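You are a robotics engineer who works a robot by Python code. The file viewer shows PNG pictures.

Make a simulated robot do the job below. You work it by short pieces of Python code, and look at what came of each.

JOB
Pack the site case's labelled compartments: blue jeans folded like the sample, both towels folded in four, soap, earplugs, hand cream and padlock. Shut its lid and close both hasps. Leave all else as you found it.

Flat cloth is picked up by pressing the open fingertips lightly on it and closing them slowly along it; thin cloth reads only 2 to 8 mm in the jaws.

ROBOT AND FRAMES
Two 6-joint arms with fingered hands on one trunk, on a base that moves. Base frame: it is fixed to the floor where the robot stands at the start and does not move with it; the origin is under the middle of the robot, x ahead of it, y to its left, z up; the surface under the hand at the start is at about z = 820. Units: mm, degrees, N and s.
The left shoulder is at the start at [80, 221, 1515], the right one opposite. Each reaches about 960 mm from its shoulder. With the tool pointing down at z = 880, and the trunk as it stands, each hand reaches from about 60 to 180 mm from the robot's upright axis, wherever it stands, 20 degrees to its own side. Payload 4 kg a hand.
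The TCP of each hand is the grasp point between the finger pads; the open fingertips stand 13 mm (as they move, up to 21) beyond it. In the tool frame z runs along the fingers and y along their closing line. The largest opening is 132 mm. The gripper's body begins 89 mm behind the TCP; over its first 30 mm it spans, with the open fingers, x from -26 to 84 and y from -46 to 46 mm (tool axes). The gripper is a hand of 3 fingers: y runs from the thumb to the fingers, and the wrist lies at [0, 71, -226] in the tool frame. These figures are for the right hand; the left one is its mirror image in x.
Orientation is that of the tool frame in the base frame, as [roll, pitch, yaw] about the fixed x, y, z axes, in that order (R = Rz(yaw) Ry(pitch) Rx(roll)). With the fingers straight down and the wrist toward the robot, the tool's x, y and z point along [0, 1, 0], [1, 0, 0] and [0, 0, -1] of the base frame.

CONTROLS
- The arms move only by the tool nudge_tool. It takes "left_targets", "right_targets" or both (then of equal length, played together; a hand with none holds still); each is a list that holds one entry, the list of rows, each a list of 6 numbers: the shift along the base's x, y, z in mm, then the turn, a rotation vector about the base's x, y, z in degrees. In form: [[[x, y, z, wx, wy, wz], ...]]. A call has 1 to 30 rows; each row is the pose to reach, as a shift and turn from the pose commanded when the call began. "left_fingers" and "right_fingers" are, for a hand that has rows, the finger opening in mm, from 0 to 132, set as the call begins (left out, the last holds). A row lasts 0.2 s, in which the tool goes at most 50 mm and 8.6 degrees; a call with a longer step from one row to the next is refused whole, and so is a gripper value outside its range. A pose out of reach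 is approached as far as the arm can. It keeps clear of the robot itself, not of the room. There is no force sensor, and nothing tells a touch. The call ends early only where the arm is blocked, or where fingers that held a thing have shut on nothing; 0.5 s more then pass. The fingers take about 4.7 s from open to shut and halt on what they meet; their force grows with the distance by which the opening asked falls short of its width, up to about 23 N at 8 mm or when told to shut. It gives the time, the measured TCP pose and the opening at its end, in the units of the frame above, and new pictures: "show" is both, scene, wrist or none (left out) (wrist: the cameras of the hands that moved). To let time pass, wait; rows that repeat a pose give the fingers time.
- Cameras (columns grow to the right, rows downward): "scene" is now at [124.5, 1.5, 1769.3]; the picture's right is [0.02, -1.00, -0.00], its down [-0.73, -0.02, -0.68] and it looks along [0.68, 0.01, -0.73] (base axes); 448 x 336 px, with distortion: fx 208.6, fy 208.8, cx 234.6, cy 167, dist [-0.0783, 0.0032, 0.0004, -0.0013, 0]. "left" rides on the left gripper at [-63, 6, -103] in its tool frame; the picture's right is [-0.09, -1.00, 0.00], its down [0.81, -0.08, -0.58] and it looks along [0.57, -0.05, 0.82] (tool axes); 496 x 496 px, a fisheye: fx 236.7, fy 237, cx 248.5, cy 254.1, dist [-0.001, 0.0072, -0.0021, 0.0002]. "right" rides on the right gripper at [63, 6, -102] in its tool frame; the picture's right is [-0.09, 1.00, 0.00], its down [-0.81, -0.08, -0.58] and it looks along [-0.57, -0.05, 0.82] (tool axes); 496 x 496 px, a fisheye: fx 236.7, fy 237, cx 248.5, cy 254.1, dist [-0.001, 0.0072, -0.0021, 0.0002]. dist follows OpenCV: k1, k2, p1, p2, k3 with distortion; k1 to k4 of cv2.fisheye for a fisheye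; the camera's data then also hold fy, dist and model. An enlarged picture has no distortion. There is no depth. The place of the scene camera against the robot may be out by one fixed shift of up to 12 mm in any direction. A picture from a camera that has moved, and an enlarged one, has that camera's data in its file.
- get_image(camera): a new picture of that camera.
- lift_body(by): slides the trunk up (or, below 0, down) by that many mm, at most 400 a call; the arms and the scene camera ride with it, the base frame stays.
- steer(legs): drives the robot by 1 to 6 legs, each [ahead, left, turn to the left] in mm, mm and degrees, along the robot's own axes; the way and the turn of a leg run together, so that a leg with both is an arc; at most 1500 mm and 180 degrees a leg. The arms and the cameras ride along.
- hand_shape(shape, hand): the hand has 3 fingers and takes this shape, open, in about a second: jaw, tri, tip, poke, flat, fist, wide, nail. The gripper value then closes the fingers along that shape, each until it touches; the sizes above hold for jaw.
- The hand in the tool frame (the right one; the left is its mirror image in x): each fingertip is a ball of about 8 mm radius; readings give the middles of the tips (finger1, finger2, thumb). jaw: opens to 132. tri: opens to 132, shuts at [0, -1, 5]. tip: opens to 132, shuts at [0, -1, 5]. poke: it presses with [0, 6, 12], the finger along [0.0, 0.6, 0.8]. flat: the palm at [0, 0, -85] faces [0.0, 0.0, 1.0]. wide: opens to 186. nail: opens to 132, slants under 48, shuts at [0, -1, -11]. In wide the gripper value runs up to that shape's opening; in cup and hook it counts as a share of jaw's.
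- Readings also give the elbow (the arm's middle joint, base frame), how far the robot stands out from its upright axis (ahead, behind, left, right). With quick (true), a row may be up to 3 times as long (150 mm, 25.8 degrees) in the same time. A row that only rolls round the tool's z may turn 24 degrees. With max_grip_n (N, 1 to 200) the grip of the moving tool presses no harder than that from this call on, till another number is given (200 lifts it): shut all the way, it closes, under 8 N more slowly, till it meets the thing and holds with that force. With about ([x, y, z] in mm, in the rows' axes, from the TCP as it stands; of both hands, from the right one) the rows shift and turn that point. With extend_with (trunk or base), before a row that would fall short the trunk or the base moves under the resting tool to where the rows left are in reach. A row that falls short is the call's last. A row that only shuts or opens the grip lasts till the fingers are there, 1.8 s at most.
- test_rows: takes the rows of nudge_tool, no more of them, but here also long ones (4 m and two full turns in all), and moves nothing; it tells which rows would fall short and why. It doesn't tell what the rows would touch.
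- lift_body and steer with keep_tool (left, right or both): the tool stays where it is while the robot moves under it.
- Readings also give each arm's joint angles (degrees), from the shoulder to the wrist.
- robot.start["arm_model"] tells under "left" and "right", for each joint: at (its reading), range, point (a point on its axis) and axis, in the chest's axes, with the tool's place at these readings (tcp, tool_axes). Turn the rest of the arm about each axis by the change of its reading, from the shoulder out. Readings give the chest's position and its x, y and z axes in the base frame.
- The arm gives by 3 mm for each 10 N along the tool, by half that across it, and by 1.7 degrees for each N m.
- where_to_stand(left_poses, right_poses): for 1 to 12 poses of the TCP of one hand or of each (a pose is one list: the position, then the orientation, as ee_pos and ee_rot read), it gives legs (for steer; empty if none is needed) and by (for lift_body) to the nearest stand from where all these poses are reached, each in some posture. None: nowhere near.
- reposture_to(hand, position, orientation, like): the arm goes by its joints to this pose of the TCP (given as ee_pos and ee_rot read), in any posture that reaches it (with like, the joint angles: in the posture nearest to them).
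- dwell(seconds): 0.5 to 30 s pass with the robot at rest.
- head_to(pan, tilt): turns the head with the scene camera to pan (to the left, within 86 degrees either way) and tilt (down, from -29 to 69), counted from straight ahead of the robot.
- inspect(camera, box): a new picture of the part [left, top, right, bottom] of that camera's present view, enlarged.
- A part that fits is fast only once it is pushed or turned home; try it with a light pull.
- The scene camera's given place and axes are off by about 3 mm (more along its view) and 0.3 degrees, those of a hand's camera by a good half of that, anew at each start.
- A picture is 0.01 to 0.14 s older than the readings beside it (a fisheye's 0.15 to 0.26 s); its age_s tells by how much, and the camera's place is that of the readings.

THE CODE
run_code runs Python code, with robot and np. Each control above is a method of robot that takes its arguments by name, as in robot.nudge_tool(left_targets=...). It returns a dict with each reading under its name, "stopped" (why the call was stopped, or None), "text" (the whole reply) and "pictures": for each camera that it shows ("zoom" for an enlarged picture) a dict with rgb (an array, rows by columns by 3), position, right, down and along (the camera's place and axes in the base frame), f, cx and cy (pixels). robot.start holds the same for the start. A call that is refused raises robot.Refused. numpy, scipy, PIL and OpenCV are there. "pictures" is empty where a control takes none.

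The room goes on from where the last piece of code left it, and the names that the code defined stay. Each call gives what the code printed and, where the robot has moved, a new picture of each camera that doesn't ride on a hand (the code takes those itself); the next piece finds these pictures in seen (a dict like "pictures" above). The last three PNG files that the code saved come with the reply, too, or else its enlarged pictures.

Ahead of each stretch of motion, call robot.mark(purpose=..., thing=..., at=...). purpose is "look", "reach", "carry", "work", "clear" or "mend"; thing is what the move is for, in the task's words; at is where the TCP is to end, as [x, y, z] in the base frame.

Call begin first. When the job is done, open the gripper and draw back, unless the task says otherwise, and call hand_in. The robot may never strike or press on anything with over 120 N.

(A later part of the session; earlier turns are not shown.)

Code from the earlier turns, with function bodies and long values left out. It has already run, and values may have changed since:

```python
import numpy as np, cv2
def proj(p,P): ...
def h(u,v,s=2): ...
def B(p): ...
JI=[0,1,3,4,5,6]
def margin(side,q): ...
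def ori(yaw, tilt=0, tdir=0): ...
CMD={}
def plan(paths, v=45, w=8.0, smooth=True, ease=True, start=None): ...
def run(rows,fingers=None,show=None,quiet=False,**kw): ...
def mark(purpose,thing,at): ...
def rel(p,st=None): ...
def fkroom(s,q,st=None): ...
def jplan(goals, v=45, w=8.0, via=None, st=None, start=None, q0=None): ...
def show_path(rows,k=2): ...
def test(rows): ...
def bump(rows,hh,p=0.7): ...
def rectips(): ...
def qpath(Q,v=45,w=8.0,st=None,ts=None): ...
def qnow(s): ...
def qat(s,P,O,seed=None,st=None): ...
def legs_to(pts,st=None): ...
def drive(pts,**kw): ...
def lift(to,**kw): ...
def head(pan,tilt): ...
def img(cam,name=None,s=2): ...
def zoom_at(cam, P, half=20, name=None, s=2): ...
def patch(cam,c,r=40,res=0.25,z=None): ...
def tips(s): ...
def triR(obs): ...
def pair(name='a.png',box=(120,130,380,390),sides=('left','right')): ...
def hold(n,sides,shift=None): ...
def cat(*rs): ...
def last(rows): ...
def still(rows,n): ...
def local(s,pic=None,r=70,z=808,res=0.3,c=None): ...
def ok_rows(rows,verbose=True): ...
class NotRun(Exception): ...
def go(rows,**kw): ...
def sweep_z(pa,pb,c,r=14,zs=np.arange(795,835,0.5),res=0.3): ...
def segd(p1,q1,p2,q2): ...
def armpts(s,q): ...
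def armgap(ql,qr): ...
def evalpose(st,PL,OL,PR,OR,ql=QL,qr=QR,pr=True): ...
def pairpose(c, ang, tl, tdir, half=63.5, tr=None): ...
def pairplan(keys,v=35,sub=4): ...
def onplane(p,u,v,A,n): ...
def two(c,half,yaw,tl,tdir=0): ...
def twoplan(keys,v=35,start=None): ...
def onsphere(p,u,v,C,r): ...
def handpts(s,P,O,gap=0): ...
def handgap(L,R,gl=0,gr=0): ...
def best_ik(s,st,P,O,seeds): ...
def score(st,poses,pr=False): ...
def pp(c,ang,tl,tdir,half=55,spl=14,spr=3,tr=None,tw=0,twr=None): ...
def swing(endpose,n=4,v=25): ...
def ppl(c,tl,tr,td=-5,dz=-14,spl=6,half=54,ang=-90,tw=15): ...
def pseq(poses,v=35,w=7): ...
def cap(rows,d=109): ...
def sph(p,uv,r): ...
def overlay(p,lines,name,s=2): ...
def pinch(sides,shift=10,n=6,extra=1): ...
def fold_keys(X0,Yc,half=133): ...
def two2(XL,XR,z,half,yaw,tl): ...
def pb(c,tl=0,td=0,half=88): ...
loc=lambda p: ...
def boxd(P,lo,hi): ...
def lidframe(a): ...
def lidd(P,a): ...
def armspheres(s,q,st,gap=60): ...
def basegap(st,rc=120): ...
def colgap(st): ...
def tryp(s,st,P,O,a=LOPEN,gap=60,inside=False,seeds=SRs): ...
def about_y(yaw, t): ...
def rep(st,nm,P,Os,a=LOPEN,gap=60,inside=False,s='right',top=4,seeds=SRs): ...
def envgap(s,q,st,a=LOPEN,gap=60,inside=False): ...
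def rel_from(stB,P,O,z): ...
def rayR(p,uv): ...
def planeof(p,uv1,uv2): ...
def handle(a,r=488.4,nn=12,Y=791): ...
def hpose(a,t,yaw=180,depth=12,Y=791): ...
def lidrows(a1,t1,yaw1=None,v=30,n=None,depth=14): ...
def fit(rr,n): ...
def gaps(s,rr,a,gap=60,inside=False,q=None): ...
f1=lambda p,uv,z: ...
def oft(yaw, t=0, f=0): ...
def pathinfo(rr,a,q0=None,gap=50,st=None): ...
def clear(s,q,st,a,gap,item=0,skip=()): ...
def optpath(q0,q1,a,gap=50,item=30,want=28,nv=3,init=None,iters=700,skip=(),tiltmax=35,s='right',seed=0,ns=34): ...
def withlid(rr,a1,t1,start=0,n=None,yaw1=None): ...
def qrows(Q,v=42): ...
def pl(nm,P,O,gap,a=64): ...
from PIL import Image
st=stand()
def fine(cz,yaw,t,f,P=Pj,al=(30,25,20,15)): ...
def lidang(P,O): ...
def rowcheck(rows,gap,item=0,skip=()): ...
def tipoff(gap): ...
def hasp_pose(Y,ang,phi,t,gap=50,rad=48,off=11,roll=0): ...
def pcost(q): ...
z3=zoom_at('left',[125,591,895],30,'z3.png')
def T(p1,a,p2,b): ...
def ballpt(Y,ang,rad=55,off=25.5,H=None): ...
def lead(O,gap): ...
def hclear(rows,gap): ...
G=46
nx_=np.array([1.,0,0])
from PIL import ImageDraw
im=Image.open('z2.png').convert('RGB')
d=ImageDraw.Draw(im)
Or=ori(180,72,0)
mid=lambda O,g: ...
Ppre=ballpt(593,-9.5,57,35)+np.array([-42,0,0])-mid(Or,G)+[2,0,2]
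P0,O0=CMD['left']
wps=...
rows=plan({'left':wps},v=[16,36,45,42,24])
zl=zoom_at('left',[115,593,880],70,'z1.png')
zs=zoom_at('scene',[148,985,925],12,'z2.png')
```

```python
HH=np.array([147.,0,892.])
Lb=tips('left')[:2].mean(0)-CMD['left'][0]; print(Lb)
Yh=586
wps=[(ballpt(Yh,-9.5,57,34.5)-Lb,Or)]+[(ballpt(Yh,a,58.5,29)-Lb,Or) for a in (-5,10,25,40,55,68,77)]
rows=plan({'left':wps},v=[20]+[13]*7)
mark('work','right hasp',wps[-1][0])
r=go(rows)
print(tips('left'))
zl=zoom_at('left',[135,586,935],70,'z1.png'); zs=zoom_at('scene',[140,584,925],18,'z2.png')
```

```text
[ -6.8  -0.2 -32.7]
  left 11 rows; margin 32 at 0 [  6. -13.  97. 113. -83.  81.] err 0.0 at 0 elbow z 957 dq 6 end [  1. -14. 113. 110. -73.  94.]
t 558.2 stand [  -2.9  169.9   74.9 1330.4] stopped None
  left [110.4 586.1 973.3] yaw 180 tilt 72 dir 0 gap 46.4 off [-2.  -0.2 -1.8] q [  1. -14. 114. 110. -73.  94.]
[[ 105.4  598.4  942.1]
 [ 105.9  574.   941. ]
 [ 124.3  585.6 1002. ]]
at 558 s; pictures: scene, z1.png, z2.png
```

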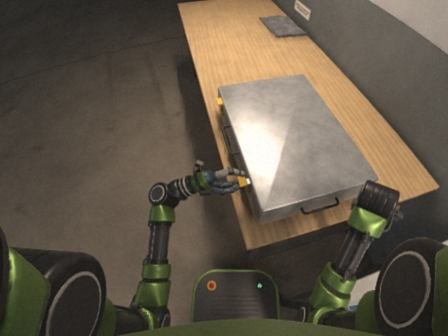

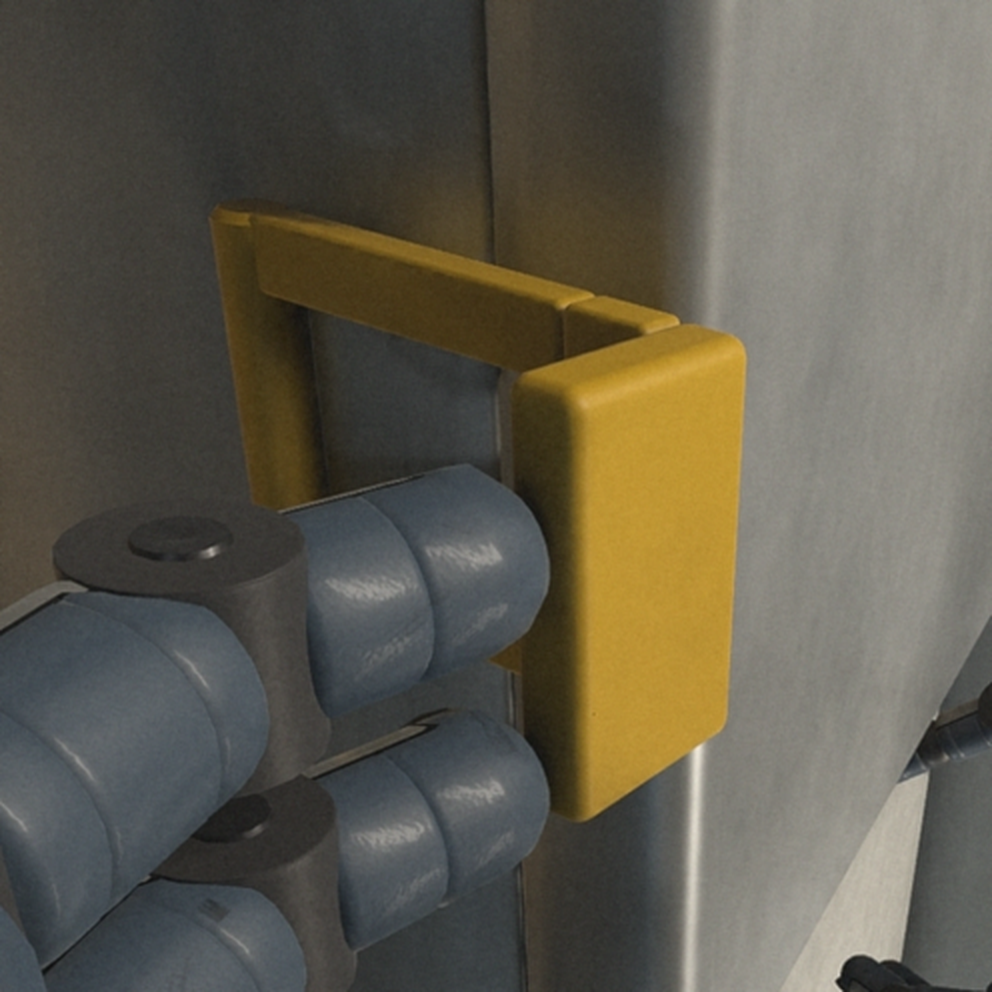

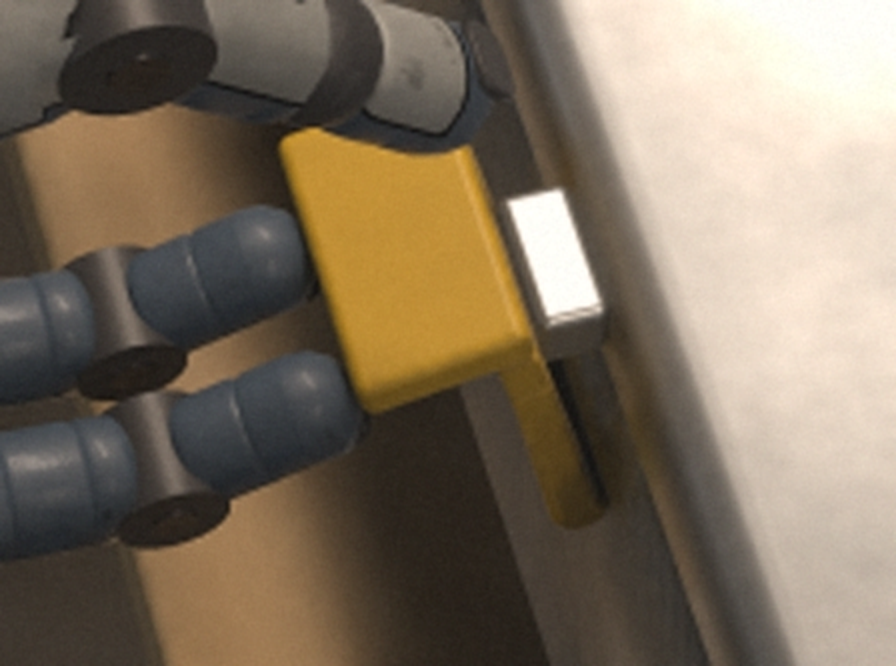

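```python
wps=[(ballpt(Yh,84,58.5,29)-Lb,Or),(ballpt(Yh,90,58.5,29)+[1,0,0]-Lb,Or),(ballpt(Yh,90,58.5,29)+[5,0,0]-Lb,Or)]
mark('work','right hasp',wps[-1][0])
r=go(plan({'left':wps},v=[8,7,4]))
print(tips('left'))
zl=zoom_at('left',[140,586,935],70,'z1.png'); zs=zoom_at('scene',[148,584,925],14,'z2.png')
def vlines(zs,name,Y):
    im=Image.open(name).convert('RGB'); d=ImageDraw.Draw(im)
    for X in (148,153,158,163):
        uv=[proj(zs,B([X,Y,z]))[0]*2+0.5 for z in (885,960)]; d.line([tuple(uv[0]),tuple(uv[1])],fill=(255,0,255),width=1)
    im.save(name)
vlines(zs,'z2.png',566)
```

```text
left 4 rows; margin 33 at 2 [ -2. -13. 114. 110. -70.  94.] err 0.0 at 2 elbow z 957 dq 1 end [ -2. -13. 114. 110. -70.  94.]
t 559.5 stand [  -3.1  169.9   74.9 1330.4] stopped None
  left [124.1 585.9 981.1] yaw 180 tilt 71 dir 0 gap 47.3 off [-5.7 -0.4 -2.1] q [ -2. -14. 115. 109. -70.  94.]
[[ 118.8  598.1  949.4]
 [ 117.9  574.   949.4]
 [ 138.2  585.4 1009.7]]
at 560 s; pictures: scene, z1.png, z2.png
```

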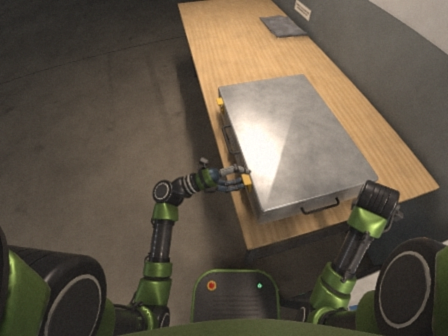

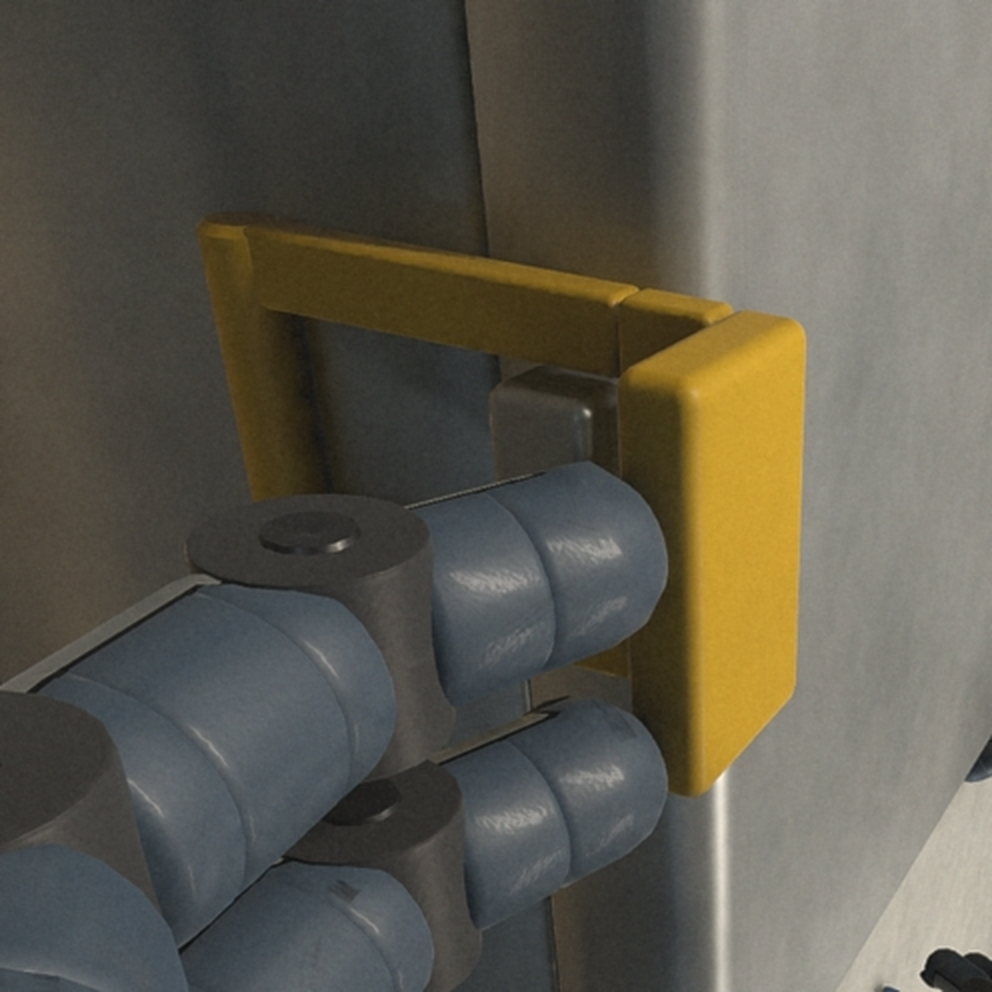

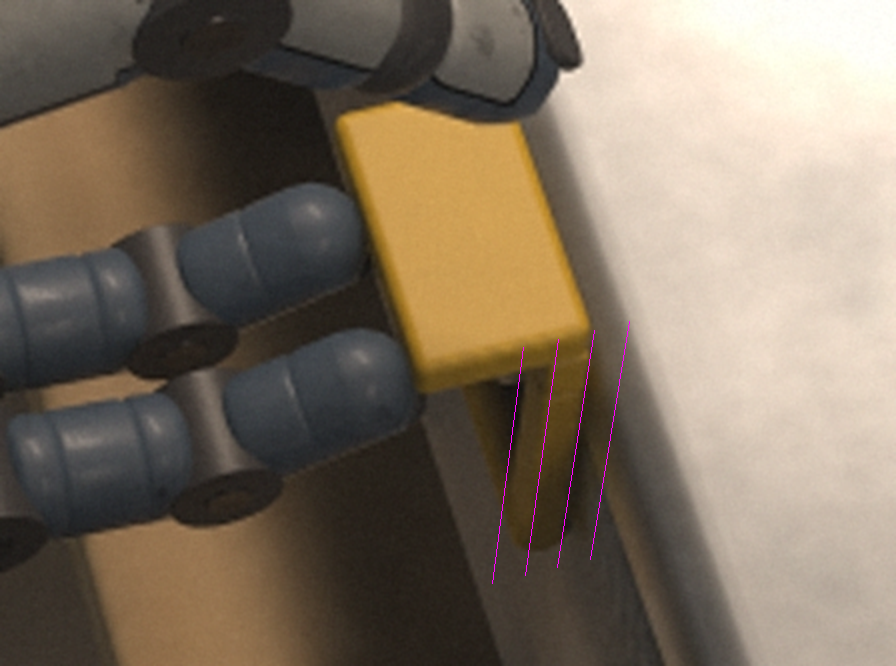

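```python
A,R=handpts('right',*CMD['right'],67); print('right hand to case',(boxd(A,[150,435,801],[606,1108,950])-R).min(),'table',(boxd(A,[94,400,760],[1005,2700,801])-R).min())
P0,O0=CMD['left']
wps=[(P0+[-25,0,0],O0),(np.array([0,610,1000.]),ori(185,68,5))]
mark('clear','site case',wps[-1][0])
r=go(plan({'left':wps},v=[16,36]))
p=img('left','l.png')
zs=zoom_at('scene',[148,584,925],14,'z2.png'); vlines(zs,'z2.png',566)
zs=zoom_at('scene',[330,760,900],100,'z1.png')
```

```text
right hand to case 29.507905836110695 table 93.9858434791652
  left 5 rows; margin 27 at 4 [ 23. -13. 120. 108. -87. 107.] err 0.0 at 4 elbow z 957 dq 8 end [ 23. -13. 120. 108. -87. 107.]
t 561.1 stand [  -2.9  169.9   74.9 1330.4] stopped None
  left [ -1.5 609.7 998. ] yaw -175 tilt 68 dir 5 gap 46.9 off [-1.5 -0.3 -2. ] q [ 23. -14. 121. 108. -87. 106.]
at 561 s; pictures: scene, l.png, z2.png, z1.png
```

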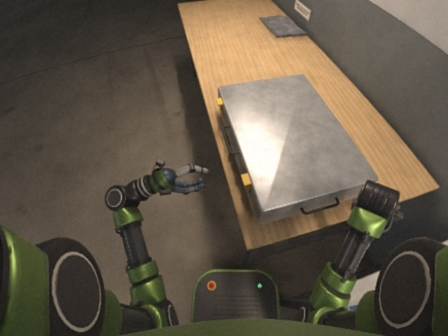

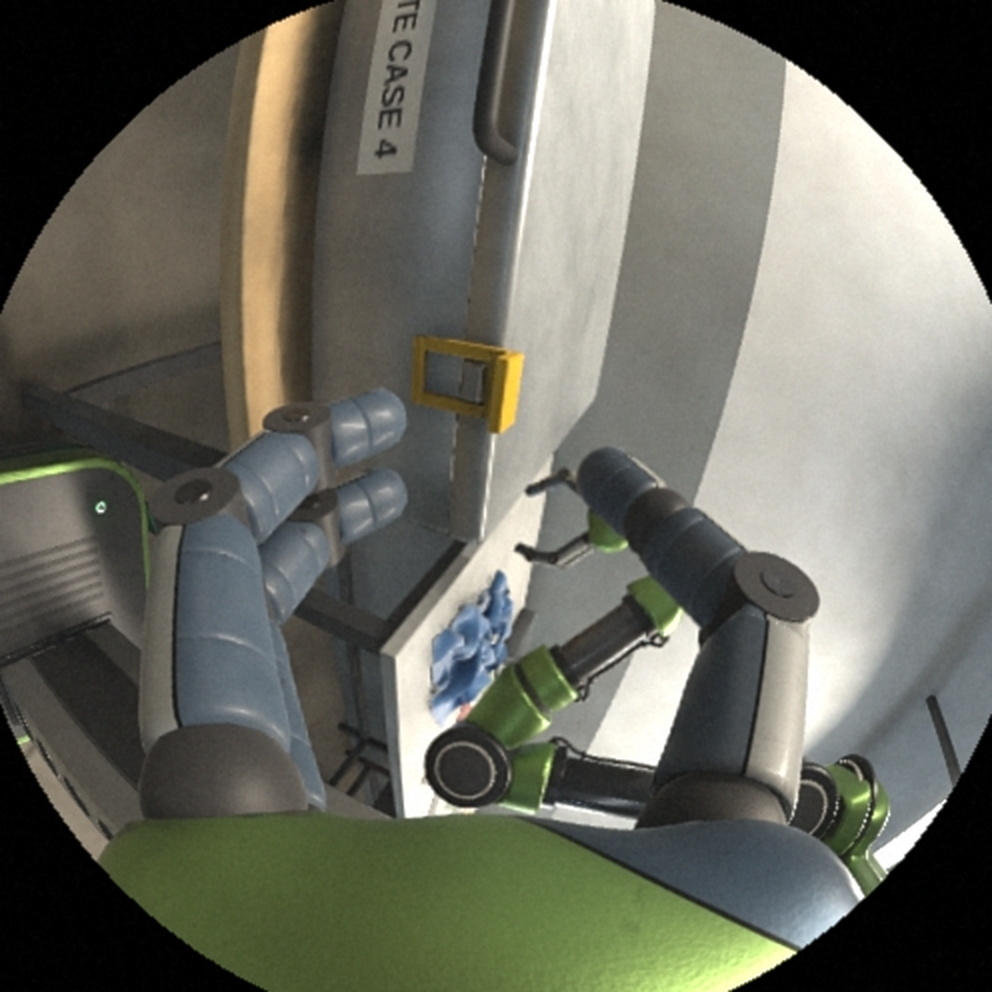

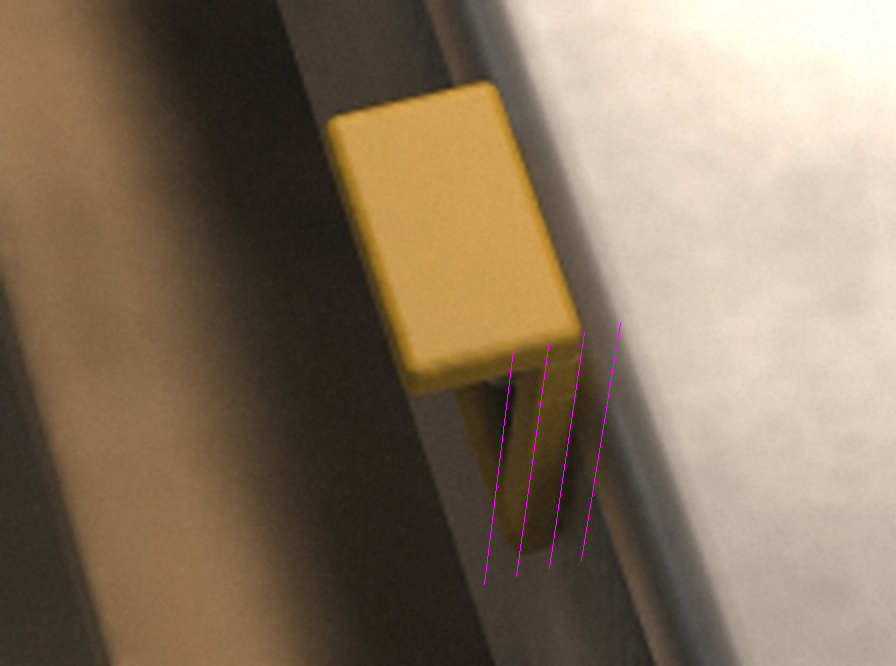

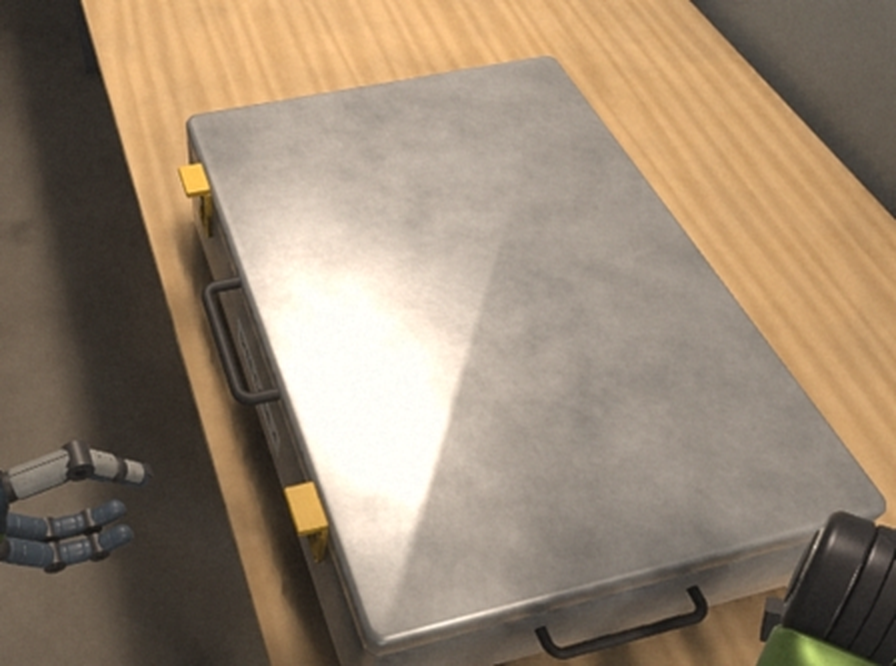

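```python
q0=qnow('right'); print(q0.round())
def away(q):
    S,R,hp,hr=armspheres('right',q,st,67); A=np.vstack([S,hp]); RA=np.r_[R,hr]
    dc=(boxd(A,[150,470,801],[606,1108,950])-RA).min(); d=envgap('right',q,st,0,67); return dc,d
for dq in [(12,10,-2,0,0,0),(15,15,0,5,-5,-5),(18,18,0,8,-8,-5),(20,22,-2,10,-8,-8)]:
    q=q0.copy(); q[JI]+=dq; P,O=fkroom('right',q,st); dc,d=away(q); print(q[JI].round(),P.round(),round(dc),{k:round(v) for k,v in d.items()},round(margin('right',q)))
print(away(q0))
```

```text
[ 25. -15.   0. 142. -17. -99. 167.]
[ 37.  -5. 140. -17. -99. 167.] [531. 324. 951.] 90 {'lid': 91, 'wall': 427, 'white': 49, 'table': 190, 'case': 105} 5
[  40.    0.  142.  -12. -104.  162.] [545. 326. 983.] 98 {'lid': 99, 'wall': 416, 'white': 42, 'table': 176, 'case': 115} 5
[  43.    3.  142.   -9. -107.  162.] [554. 323. 996.] 107 {'lid': 108, 'wall': 406, 'white': 41, 'table': 172, 'case': 126} 5
[  45.    7.  140.   -7. -107.  159.] [ 581.  327. 1011.] 114 {'lid': 114, 'wall': 381, 'white': 46, 'table': 167, 'case': 135} 7
(np.float64(64.49830387341962), {'lid': np.float64(66.49830387341962), 'wall': np.float64(507.3812256169613), 'white': np.float64(78.84460114713062), 'table': np.float64(231.66501394704238), 'case': np.float64(69.36979028664204)})
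at 561 s; pictures: none, as the robot has not moved
```

```python
q=q0.copy(); q[JI]+=(18,17,-2,8,-7,-5); print(away(q))
rr=qrows(np.array([q0,q]),v=36)
mark('clear','site case',rr[-1][0])
r=go({'right':rr})
zs=zoom_at('scene',[148,985,925],12,'z2.png'); vlines(zs,'z2.png',970)
p=img('scene','s.png')
z=zoom_at('left',[148,586,925],35,'z1.png')
```

```text
(np.float64(100.8676901369413), {'lid': np.float64(101.78693197591537), 'wall': np.float64(406.63948551687815), 'white': np.float64(40.166408276991234), 'table': np.float64(173.45138394698668), 'case': np.float64(116.78746629134123)})
  right 4 rows; margin 6 at 0 [  30.  -10.  141.  -15. -101.  165.] err 0.0 at 0 elbow z 954 dq 5 end [  43.    2.  140.   -9. -106.  162.]
t 563.1 stand [  -2.9  169.9   74.9 1330.4] stopped None
  right [552.2 322.5 980.6] yaw -142 tilt 17 dir -74 gap 66.9 off [-1.2  0.  -0.1] q [  44.    2.  140.   -8. -107.  161.]
at 563 s; pictures: scene, z2.png, s.png, z1.png
```

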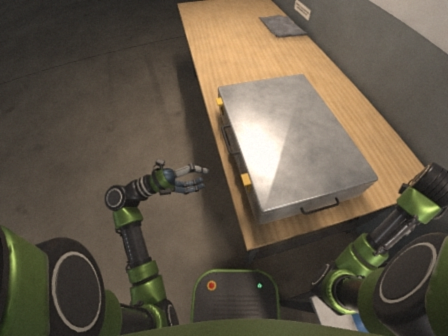

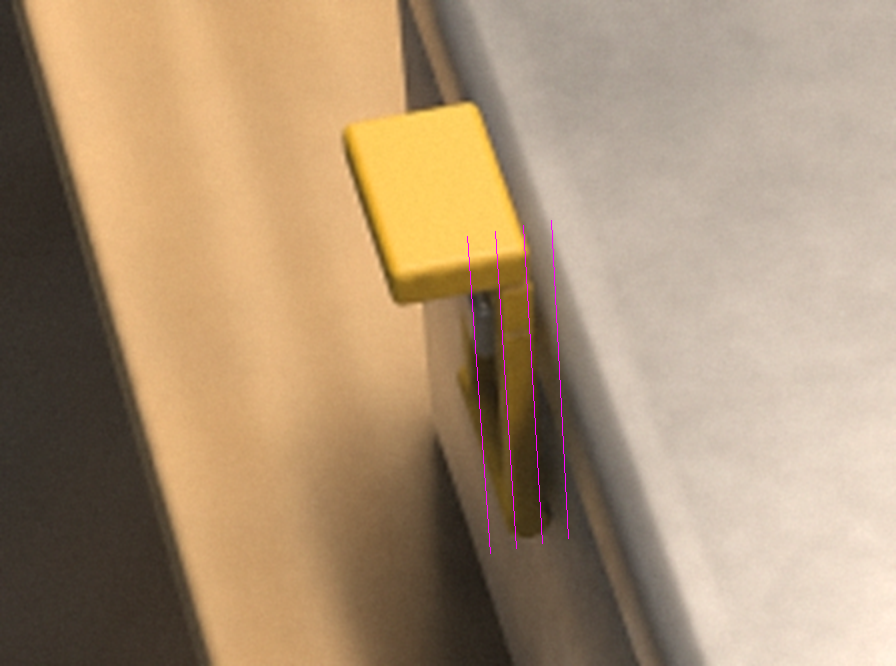

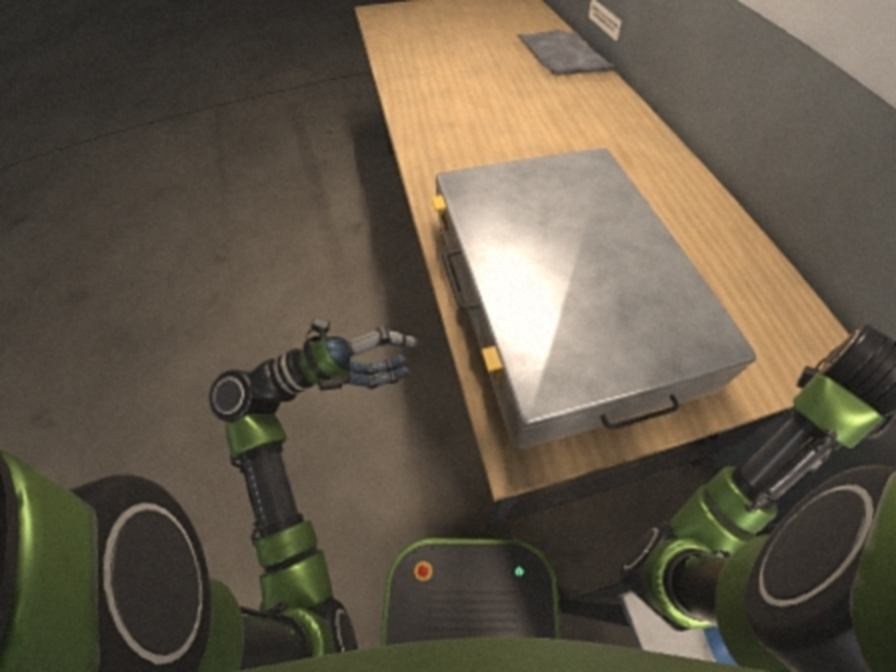

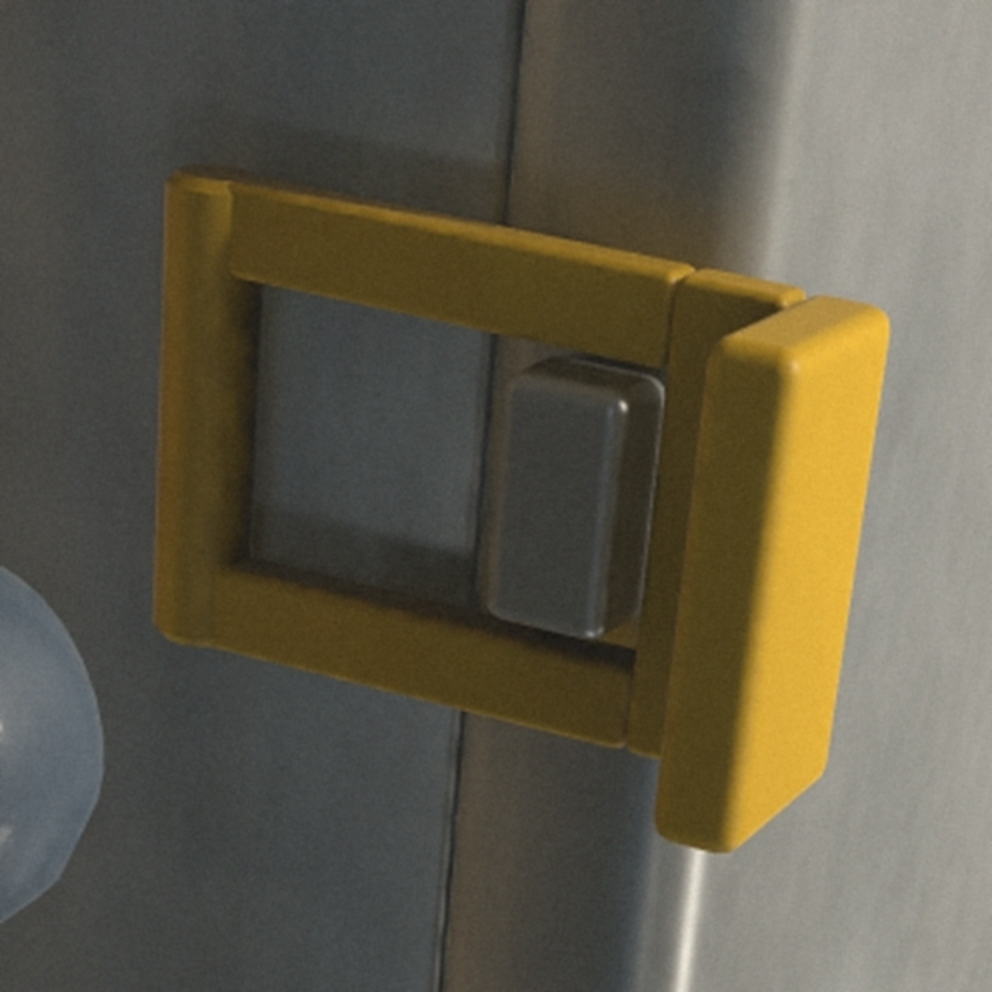

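Request:
hand_in()

```text
Handed in.
```

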